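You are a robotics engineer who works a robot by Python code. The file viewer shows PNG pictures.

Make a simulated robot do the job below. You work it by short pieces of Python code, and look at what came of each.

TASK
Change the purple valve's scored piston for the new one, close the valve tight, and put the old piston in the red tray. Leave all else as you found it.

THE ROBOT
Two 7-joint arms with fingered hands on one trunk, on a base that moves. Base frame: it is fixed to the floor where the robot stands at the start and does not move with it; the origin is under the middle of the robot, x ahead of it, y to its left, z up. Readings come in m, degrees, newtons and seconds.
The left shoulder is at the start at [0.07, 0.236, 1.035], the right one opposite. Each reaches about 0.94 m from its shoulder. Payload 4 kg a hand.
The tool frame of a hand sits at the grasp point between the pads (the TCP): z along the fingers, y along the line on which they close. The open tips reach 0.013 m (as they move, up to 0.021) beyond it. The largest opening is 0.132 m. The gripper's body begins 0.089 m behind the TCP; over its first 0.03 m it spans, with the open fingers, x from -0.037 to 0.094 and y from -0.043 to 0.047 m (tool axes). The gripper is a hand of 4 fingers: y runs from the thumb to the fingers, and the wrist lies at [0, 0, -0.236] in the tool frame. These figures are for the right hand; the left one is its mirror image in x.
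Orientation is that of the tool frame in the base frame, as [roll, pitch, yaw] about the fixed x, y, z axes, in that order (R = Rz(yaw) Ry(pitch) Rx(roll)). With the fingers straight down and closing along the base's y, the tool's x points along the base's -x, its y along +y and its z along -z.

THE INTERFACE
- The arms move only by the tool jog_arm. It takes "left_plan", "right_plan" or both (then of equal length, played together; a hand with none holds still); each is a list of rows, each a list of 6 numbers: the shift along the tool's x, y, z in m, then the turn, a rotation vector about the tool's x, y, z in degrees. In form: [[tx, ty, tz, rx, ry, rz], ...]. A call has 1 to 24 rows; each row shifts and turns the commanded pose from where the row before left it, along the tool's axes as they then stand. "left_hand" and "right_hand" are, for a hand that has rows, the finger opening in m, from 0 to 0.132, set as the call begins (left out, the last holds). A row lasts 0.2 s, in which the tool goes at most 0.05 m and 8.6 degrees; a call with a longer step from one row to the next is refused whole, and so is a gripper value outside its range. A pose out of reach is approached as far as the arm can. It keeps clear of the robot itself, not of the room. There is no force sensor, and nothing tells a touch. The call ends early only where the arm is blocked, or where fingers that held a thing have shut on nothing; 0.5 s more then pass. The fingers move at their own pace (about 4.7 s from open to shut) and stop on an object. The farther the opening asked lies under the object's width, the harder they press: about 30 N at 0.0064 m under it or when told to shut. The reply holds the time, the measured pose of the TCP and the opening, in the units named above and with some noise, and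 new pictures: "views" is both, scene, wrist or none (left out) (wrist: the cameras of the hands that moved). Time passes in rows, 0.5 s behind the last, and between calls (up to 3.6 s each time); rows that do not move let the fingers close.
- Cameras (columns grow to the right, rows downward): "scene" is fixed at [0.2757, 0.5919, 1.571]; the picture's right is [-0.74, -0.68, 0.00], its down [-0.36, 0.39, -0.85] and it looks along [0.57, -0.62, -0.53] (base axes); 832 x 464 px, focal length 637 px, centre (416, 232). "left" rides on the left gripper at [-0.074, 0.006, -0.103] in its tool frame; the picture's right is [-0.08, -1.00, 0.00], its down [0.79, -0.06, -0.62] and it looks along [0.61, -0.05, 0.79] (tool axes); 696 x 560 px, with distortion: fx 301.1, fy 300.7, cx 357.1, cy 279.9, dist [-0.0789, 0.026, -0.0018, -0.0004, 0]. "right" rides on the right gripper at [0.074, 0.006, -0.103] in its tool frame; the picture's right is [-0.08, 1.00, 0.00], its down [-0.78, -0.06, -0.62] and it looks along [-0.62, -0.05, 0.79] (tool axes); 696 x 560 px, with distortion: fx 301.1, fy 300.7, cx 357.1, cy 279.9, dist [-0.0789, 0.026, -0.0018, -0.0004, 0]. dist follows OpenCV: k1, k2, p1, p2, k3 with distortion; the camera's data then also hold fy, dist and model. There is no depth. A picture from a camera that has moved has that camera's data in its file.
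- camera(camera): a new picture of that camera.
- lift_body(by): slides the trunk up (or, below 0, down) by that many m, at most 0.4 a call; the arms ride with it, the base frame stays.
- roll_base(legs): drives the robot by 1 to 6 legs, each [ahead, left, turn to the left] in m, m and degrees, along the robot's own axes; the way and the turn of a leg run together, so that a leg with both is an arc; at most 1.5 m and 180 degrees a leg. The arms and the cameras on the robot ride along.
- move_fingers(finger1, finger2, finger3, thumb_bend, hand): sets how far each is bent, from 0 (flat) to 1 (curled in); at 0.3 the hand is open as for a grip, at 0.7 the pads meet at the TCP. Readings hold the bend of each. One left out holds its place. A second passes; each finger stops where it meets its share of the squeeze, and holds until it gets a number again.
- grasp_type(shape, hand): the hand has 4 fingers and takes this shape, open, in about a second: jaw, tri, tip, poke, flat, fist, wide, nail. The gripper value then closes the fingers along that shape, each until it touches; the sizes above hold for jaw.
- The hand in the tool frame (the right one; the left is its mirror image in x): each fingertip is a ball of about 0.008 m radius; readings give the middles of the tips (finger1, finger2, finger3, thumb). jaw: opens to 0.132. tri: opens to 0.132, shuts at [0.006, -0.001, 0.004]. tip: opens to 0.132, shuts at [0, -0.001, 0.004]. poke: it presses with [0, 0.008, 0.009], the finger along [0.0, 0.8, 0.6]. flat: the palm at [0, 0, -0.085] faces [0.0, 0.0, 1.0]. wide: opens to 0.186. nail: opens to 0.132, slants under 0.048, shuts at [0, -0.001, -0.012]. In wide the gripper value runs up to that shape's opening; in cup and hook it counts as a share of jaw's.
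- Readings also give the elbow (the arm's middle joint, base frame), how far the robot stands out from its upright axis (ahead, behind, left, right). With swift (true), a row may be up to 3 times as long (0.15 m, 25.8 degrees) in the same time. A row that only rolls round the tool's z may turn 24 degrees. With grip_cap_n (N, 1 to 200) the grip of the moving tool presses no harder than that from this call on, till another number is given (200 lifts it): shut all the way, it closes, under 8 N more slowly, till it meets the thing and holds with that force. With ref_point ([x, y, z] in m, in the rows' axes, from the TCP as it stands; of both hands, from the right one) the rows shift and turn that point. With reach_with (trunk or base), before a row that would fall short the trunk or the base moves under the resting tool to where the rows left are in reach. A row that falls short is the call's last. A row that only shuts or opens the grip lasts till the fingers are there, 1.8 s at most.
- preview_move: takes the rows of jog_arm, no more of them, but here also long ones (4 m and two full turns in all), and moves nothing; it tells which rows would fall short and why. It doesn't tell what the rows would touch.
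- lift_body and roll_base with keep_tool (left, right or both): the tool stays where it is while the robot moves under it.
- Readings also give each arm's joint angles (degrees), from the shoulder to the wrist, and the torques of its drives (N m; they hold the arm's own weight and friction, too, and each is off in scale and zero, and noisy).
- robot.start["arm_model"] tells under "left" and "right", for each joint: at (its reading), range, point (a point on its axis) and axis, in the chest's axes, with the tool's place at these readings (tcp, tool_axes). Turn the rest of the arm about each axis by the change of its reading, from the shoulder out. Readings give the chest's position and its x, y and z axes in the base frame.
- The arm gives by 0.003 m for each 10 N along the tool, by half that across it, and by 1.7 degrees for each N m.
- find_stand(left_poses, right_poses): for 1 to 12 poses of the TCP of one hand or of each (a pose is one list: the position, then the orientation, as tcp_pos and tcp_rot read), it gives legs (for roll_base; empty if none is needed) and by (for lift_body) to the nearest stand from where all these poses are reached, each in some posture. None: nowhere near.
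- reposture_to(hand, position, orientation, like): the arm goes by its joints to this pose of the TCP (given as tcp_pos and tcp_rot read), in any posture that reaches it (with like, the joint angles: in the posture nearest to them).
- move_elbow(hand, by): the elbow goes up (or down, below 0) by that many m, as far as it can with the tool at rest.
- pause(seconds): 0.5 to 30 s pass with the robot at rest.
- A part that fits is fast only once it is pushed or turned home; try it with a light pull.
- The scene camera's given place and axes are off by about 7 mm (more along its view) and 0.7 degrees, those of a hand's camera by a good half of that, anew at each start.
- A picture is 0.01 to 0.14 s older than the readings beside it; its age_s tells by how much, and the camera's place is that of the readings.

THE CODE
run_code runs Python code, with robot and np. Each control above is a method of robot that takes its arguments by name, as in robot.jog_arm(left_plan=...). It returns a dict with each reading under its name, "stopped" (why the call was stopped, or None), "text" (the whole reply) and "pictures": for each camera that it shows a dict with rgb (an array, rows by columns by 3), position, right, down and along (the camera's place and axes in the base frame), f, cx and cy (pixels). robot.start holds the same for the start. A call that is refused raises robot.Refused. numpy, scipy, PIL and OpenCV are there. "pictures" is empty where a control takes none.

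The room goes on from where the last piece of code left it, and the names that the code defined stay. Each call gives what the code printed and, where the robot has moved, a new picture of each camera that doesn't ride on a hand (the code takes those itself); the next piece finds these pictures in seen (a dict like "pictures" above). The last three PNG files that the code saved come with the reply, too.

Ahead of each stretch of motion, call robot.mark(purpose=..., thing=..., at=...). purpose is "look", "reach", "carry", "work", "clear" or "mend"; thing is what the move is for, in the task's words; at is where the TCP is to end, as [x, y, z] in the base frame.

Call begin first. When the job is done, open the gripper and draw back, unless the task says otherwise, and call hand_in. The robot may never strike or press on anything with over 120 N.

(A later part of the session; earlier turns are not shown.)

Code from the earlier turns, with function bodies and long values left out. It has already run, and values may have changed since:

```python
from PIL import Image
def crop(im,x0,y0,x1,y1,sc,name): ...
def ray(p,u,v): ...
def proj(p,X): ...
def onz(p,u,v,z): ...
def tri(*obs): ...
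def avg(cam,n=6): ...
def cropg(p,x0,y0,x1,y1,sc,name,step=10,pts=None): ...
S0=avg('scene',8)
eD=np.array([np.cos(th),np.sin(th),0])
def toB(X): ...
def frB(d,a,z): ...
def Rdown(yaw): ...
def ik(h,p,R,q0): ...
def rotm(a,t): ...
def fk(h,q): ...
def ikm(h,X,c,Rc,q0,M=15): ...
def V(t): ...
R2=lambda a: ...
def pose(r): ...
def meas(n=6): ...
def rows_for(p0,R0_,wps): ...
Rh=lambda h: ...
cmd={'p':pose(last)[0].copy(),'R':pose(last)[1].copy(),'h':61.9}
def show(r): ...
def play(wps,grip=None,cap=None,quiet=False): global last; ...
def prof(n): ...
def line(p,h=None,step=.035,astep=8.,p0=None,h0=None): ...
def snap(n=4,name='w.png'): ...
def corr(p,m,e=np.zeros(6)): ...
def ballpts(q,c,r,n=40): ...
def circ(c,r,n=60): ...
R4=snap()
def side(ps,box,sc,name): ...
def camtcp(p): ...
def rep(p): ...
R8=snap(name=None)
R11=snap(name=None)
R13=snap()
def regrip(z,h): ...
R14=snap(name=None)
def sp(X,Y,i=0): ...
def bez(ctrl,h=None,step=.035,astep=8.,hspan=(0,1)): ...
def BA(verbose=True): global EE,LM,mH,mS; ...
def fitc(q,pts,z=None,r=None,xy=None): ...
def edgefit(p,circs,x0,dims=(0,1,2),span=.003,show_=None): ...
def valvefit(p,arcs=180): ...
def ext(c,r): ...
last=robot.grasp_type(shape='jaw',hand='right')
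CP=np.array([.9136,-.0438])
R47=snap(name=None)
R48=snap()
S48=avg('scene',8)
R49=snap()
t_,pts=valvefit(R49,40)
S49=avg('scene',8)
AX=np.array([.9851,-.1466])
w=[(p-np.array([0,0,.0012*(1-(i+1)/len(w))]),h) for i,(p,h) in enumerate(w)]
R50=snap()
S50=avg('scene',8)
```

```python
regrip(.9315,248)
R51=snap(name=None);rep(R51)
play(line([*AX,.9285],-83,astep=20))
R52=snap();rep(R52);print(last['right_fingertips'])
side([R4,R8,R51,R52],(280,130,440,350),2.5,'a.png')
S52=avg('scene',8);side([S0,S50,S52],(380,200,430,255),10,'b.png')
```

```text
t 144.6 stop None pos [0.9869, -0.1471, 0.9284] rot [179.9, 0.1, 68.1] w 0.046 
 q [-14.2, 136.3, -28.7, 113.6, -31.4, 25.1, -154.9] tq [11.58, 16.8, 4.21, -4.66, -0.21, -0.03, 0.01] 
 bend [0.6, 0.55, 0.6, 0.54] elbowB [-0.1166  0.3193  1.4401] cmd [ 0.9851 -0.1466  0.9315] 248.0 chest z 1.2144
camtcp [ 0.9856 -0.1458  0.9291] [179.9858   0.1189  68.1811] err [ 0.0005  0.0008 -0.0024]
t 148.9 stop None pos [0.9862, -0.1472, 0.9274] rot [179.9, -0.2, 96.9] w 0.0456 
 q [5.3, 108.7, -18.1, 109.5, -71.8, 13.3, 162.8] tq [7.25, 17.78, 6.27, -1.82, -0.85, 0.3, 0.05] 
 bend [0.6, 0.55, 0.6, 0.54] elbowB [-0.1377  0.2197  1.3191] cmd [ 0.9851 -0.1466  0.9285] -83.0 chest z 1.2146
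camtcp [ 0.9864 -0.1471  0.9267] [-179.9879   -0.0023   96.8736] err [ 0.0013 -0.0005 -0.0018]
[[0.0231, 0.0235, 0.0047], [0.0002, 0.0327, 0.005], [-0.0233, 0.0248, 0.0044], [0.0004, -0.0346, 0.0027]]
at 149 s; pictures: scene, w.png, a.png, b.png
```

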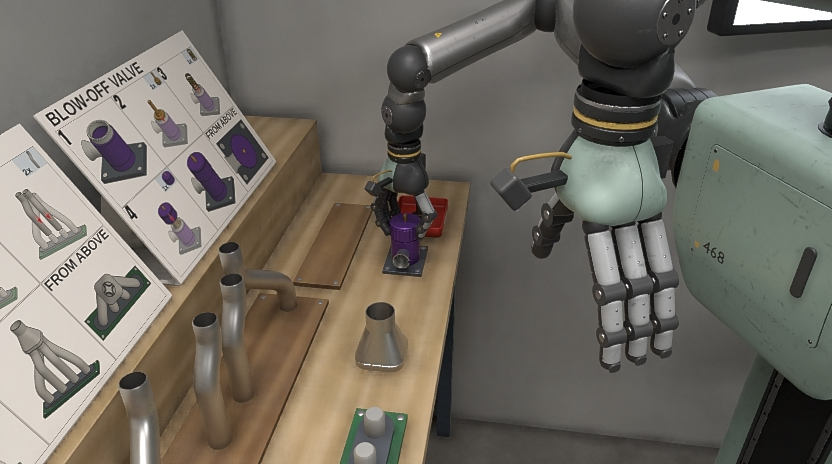

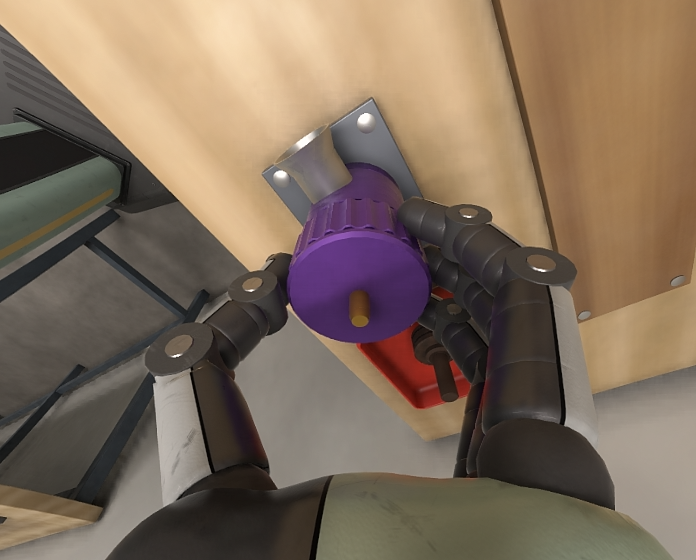

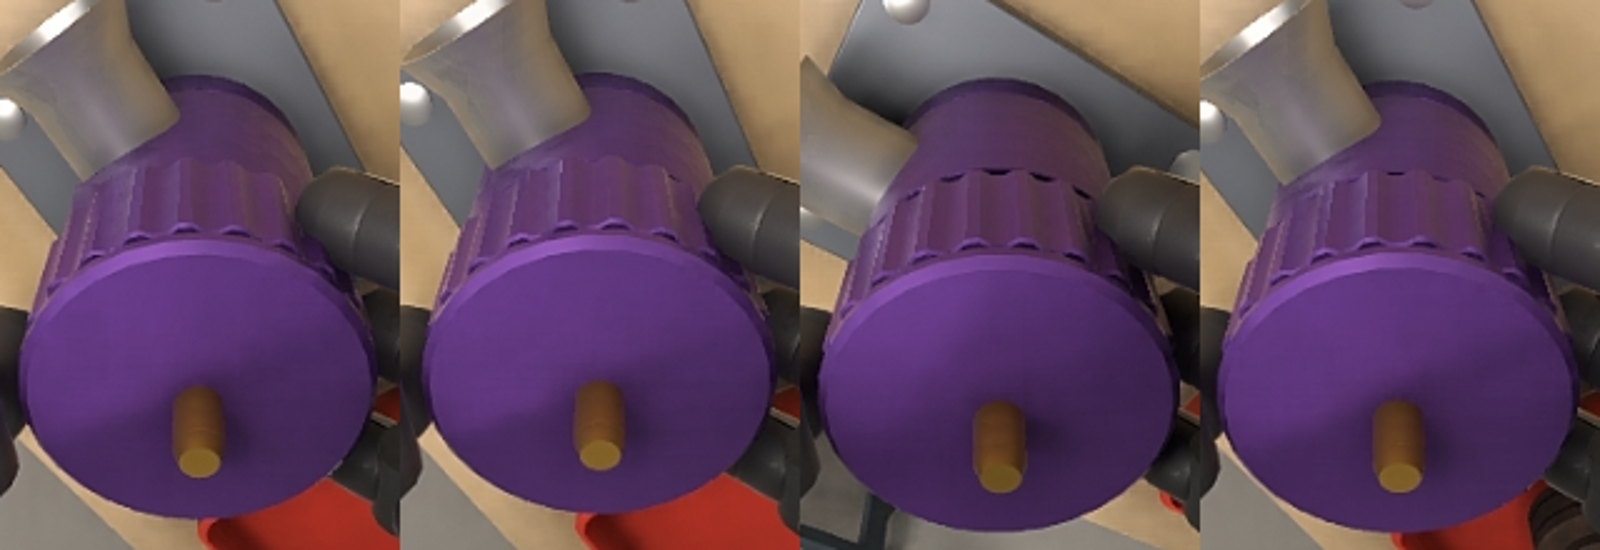

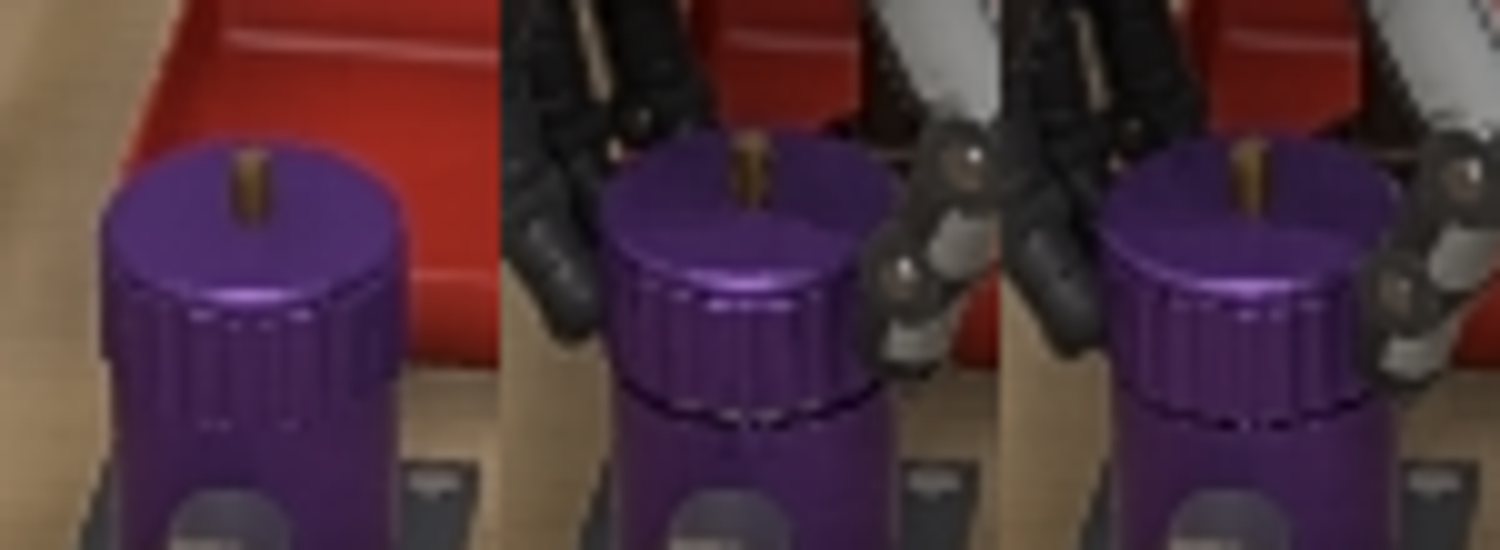

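```python
regrip(.931,248)
R53=snap(name=None);rep(R53)
play(line([*AX,.9275],-83,astep=20))
R54=snap();rep(R54);print(last['right_fingertips'])
side([R4,R8,R53,R54],(280,130,440,350),2.5,'a.png')
S54=avg('scene',8);side([S0,S52,S54],(380,200,430,255),10,'b.png')
```

```text
t 156.6 stop None pos [0.9858, -0.1488, 0.9285] rot [179.8, -0.1, 67.9] w 0.046 
 q [-14.6, 136.9, -29.3, 113.9, -29.9, 24.8, -154.2] tq [11.25, 16.49, 4.28, -4.23, -0.12, 0.02, 0.05] 
 bend [0.6, 0.55, 0.6, 0.54] elbowB [-0.1147  0.3234  1.4428] cmd [ 0.9851 -0.1466  0.931 ] 248.0 chest z 1.2148
camtcp [ 0.9852 -0.1473  0.9279] [179.8147  -0.0156  67.8367] err [ 0.0001 -0.0007 -0.0031]
t 160.8 stop None pos [0.9857, -0.1476, 0.9273] rot [179.6, 0.0, 96.7] w 0.046 
 q [5.8, 108.7, -18.8, 109.9, -71.5, 12.8, 163.3] tq [8.83, 17.27, 7.07, -1.09, -0.08, 0.4, 0.06] 
 bend [0.6, 0.55, 0.6, 0.54] elbowB [-0.137   0.2144  1.3175] cmd [ 0.9851 -0.1466  0.9275] -83.0 chest z 1.2148
camtcp [ 0.9851 -0.1464  0.9271] [179.7043  -0.1382  96.6883] err [ 0.      0.0002 -0.0004]
[[0.0239, 0.0248, 0.0049], [0.0005, 0.0327, 0.0052], [-0.0229, 0.0236, 0.0049], [-0.0004, -0.0337, 0.0029]]
at 161 s; pictures: scene, w.png, a.png, b.png
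```

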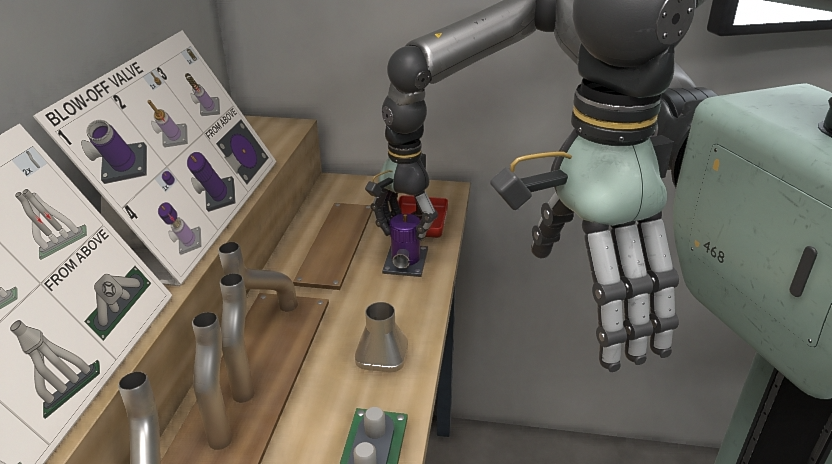

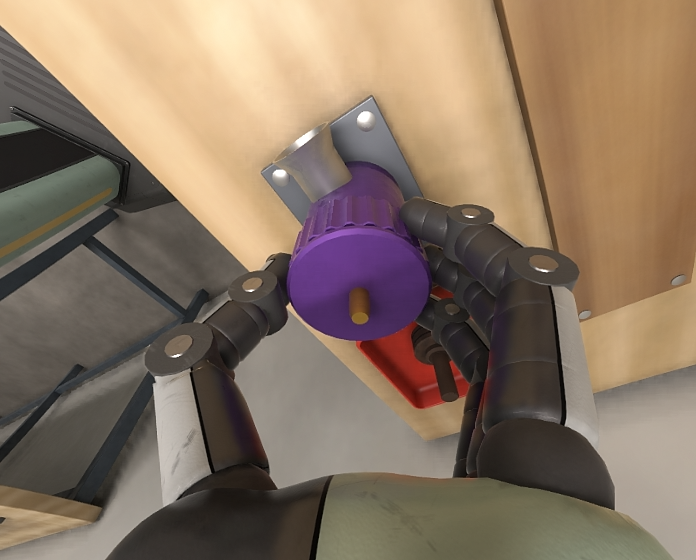

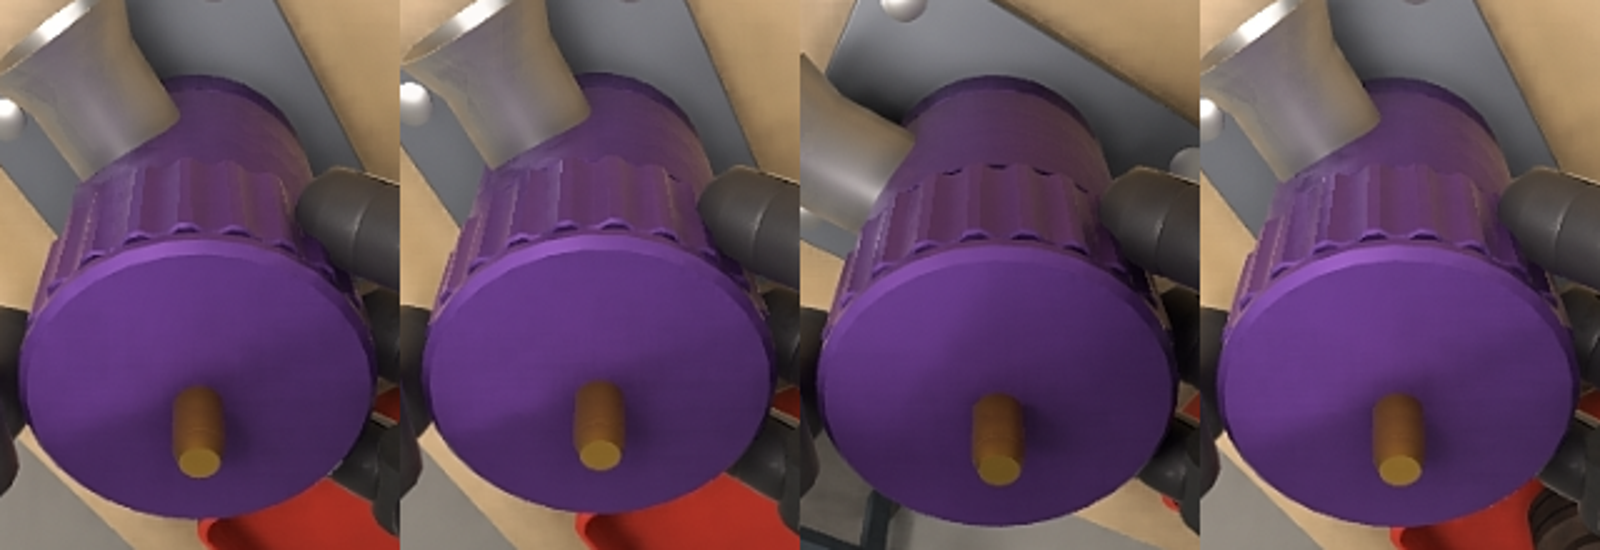

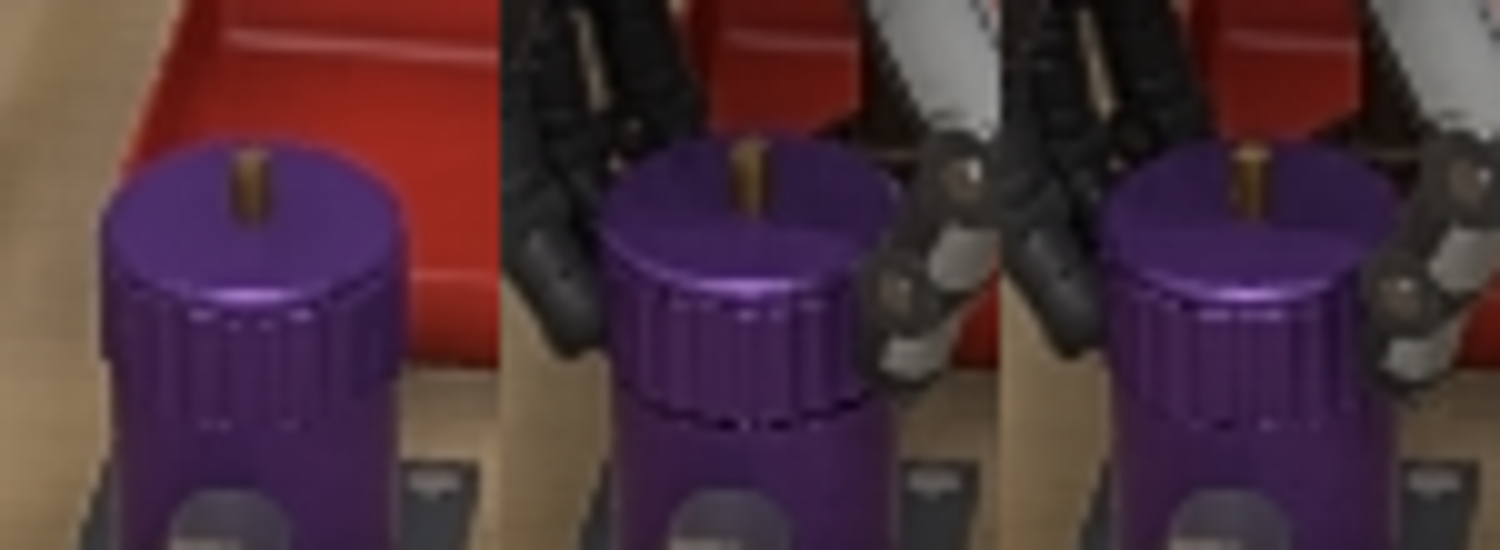

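```python
regrip(.93,195)
R55=snap(name=None);rep(R55)
def lag(): return (last['right_tcp_rot'][2]-180-cmd['h']+180)%360-180
PS=[R55]
for h,st in [(45,20),(20,9),(-5,9),(-30,9),(-50,9)]:
    play(line([*AX,.9275],h,astep=st),quiet=True)
    print(h,'lag',round(lag(),2),'tq7',last['right_joint torques'][6],last['right_tcp_pos'],last['right_width'],last['stopped'])
    PS.append(snap(n=2))
    if abs(last['right_joint torques'][6])>.25 or last['stopped']: break
show(last)
side(PS[-4:],(280,130,440,350),2.5,'a.png')
```

```text
t 167.7 stop None pos [0.9864, -0.146, 0.9268] rot [179.8, 0.3, 15.0] w 0.0455 
 q [-12.8, 133.2, -26.9, 113.1, -35.9, 24.3, -103.3] tq [10.71, 17.43, 4.45, -4.19, -0.61, 0.21, 0.05] 
 bend [0.6, 0.54, 0.6, 0.55] elbowB [-0.1168  0.3064  1.4318] cmd [ 0.9851 -0.1466  0.93  ] 195.0 chest z 1.2165
camtcp [ 0.9858 -0.1468  0.9271] [179.7807   0.2046  14.9384] err [ 0.0007 -0.0002 -0.0029]
45 lag -0.1 tq7 0.2 [0.9857, -0.1466, 0.9272] 0.0455 None
20 lag 0.9 tq7 0.63 [0.9854, -0.1466, 0.9271] 0.0454 None
t 171.3 stop None pos [0.9854, -0.1466, 0.9271] rot [179.7, -0.1, -159.1] w 0.0454 
 q [2.5, 112.1, -19.2, 110.2, -66.7, 15.4, 60.1] tq [10.12, 19.16, 7.52, -4.25, -0.22, -0.53, 0.63] 
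 bend [0.6, 0.55, 0.6, 0.55] elbowB [-0.1349  0.2284  1.3384] cmd [ 0.9851 -0.1466  0.9275] 20.0 chest z 1.215
at 171 s; pictures: scene, w.png, a.png
```

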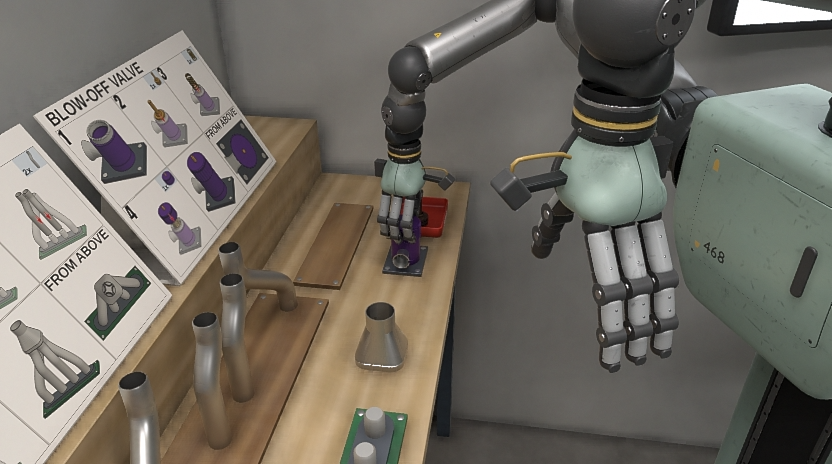

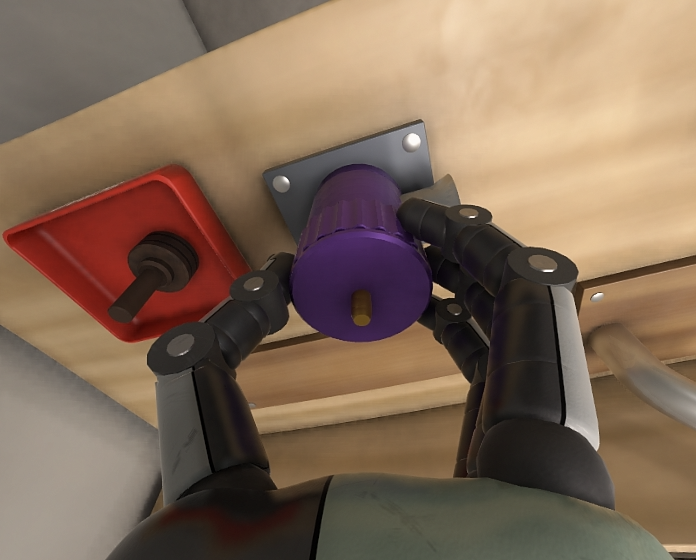

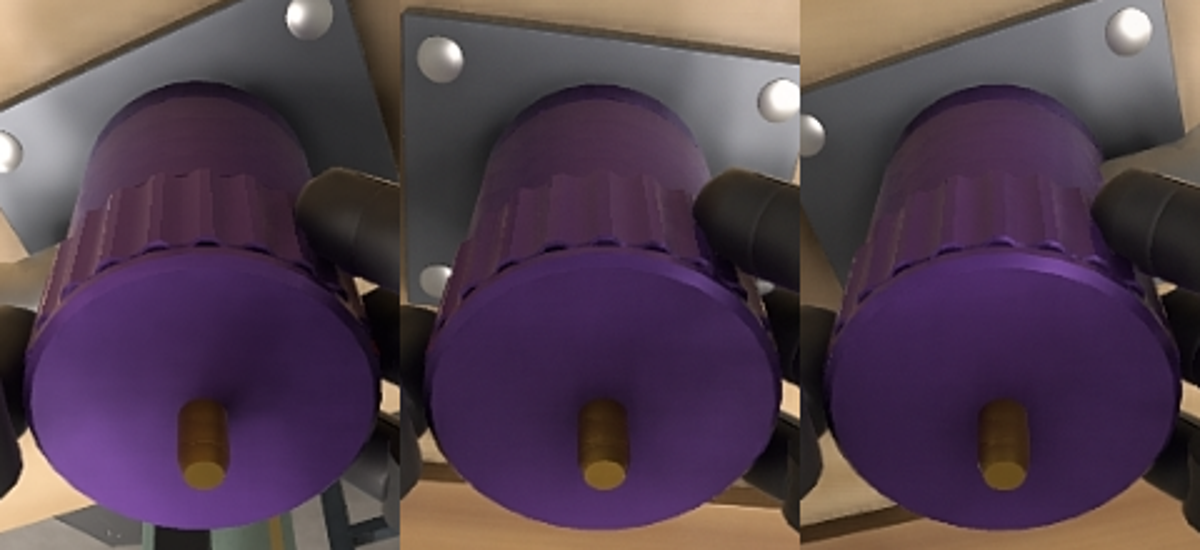

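```python
PS=PS[-1:]
play(line([*AX,.9275],13,astep=4),quiet=True)
print('lag',round(lag(),2),'tq7',last['right_joint torques'][6],last['right_tcp_pos'],last['right_width'],last['stopped'])
PS.append(snap(n=4))
def enh(ps,box,sc,name,g=2.2):
    x0,y0,x1,y1=box
    Image.fromarray(np.clip(np.vstack([p['rgb'][y0:y1,x0:x1] for p in ps])*g,0,255).astype(np.uint8)).resize((int((x1-x0)*sc),int((y1-y0)*sc*len(ps))),Image.BICUBIC).save(name)
enh([R55]+PS,(300,190,425,250),6,'a.png')
```

```text
lag 1.9 tq7 0.97 [0.9831, -0.1477, 0.9253] 0.0451 None
at 172 s; pictures: scene, w.png, a.png
```

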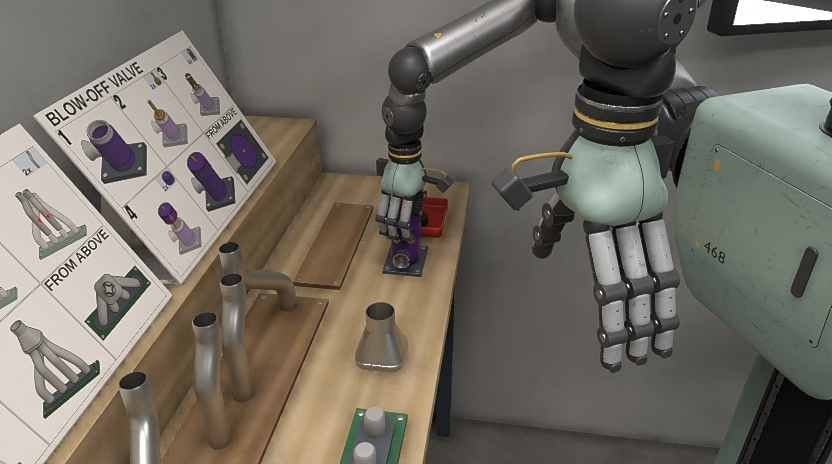

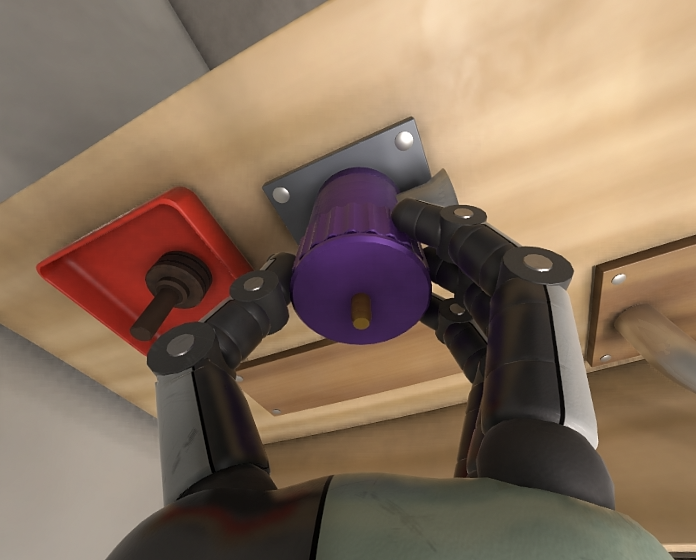

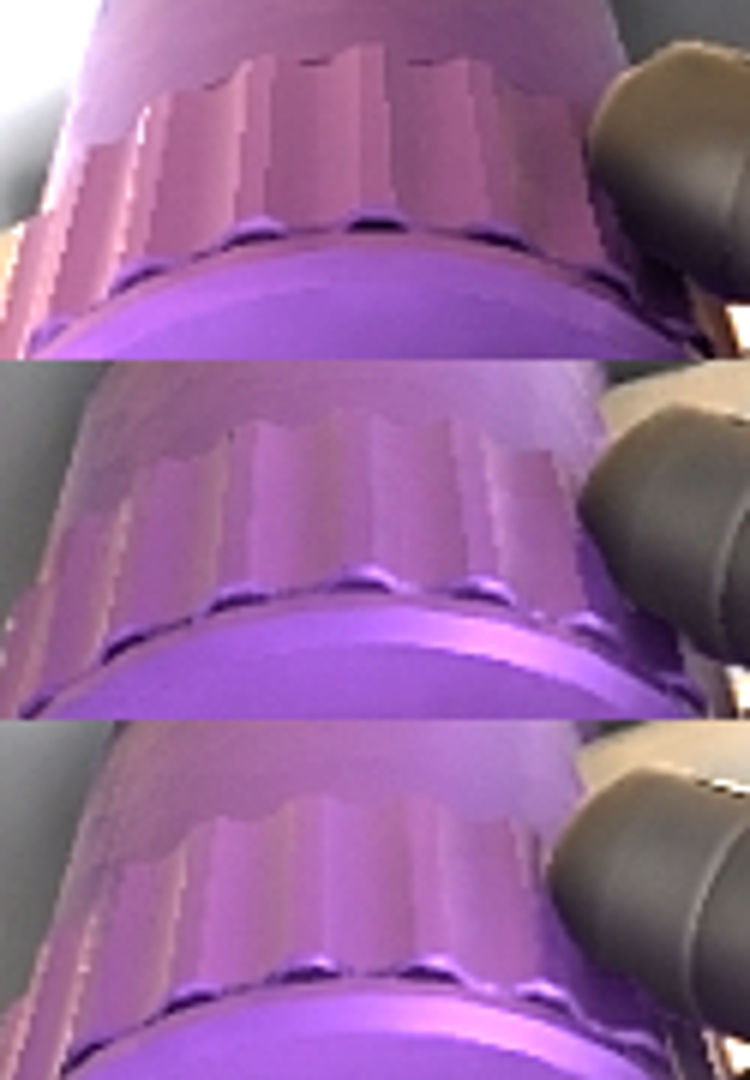

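```python
END=np.r_[AX-eD[:2]*.09,1.08]
robot.mark(purpose='clear',thing="purple valve",at=END.tolist())
play([(cmd['p'],cmd['h'])],grip=.075)
R56=snap(name=None)
assert last['right_width']>.066
play(bez([[*AX,1.0],[*AX,1.04],END],step=.03),grip=.11)
R57=snap();rep(R57)
S57=avg('scene',8);side([S0,S57],(375,185,455,280),9,'a.png')
d=np.abs(S57['rgb'].astype(float)-S0['rgb']).max(2)
Image.fromarray(np.hstack([S0['rgb'][:,:480],S57['rgb'][:,:480],np.repeat(np.clip(d[:,:480]*3,0,255).astype(np.uint8)[...,None],3,2)])).save('b.png')
```

```text
t 173.5 stop None pos [0.9867, -0.1463, 0.9252] rot [-180.0, -0.1, -166.8] w 0.0754 
 q [1.9, 112.0, -18.5, 110.1, -67.1, 15.2, 67.7] tq [9.14, 19.04, 7.82, -2.52, -0.15, 0.16, 0.01] 
 bend [0.47, 0.47, 0.48, 0.47] elbowB [-0.1323  0.2254  1.3386] cmd [ 0.9851 -0.1466  0.9275] 13.0 chest z 1.2151
t 175.8 stop None pos [0.9105, -0.1984, 1.0776] rot [179.9, 0.1, -167.1] w 0.11 
 q [25.9, 135.0, -25.8, 126.0, -69.6, 35.5, 71.3] tq [3.99, 13.95, 6.25, -5.29, -0.25, 0.22, 0.04] 
 bend [0.37, 0.37, 0.37, 0.37] elbowB [-0.2587  0.2429  1.442 ] cmd [ 0.9109 -0.1976  1.08  ] 13.0 chest z 1.2154
camtcp [ 0.9119 -0.1991  1.0779] [ 179.9611    0.0206 -167.1084] err [ 0.001  -0.0015 -0.0021]
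at 176 s; pictures: scene, w.png, a.png, b.png
```

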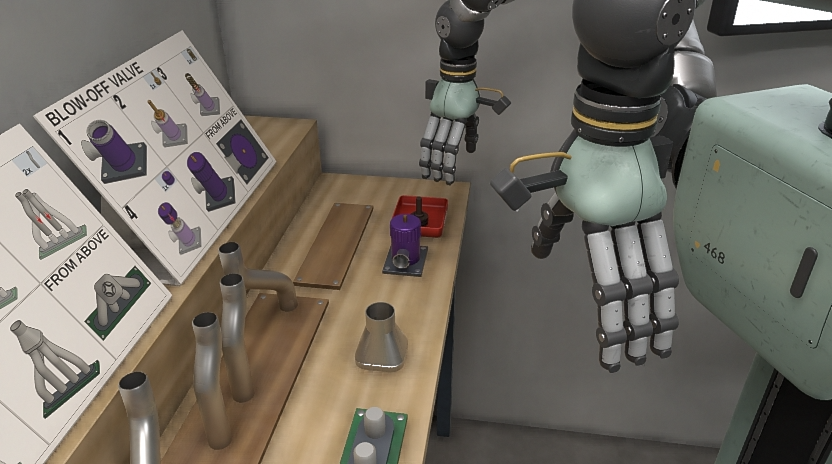

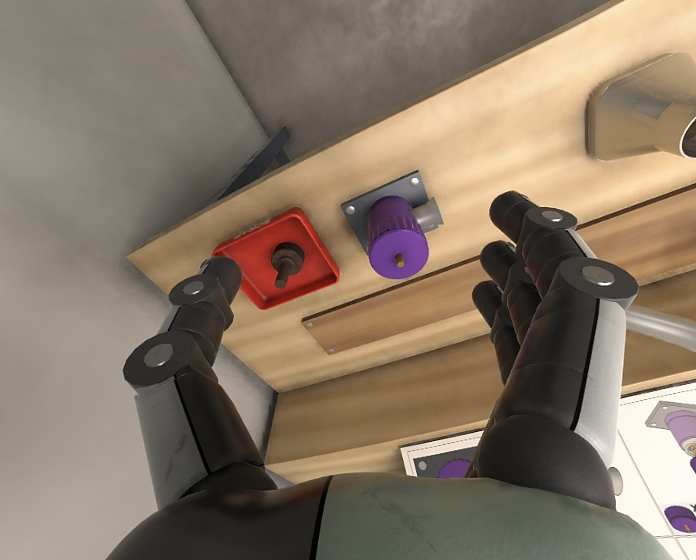

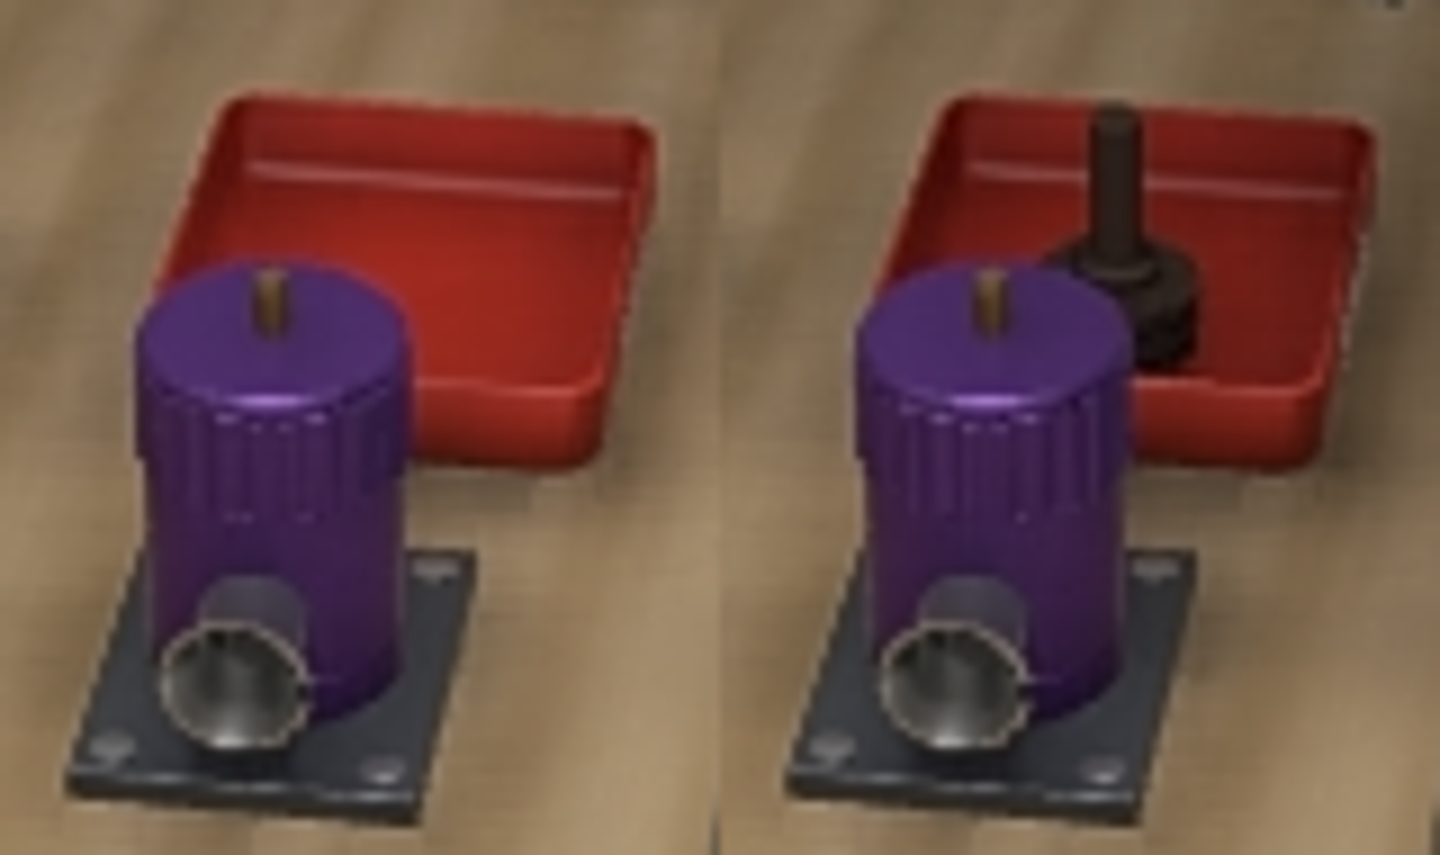

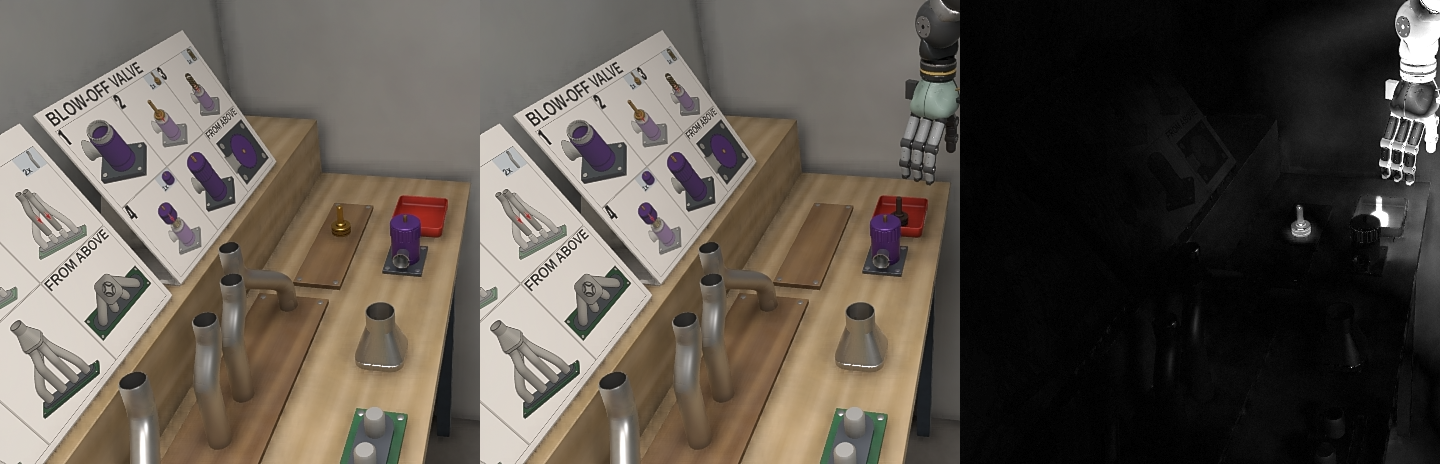

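Request:
hand_in()

```text
Handed in.
```

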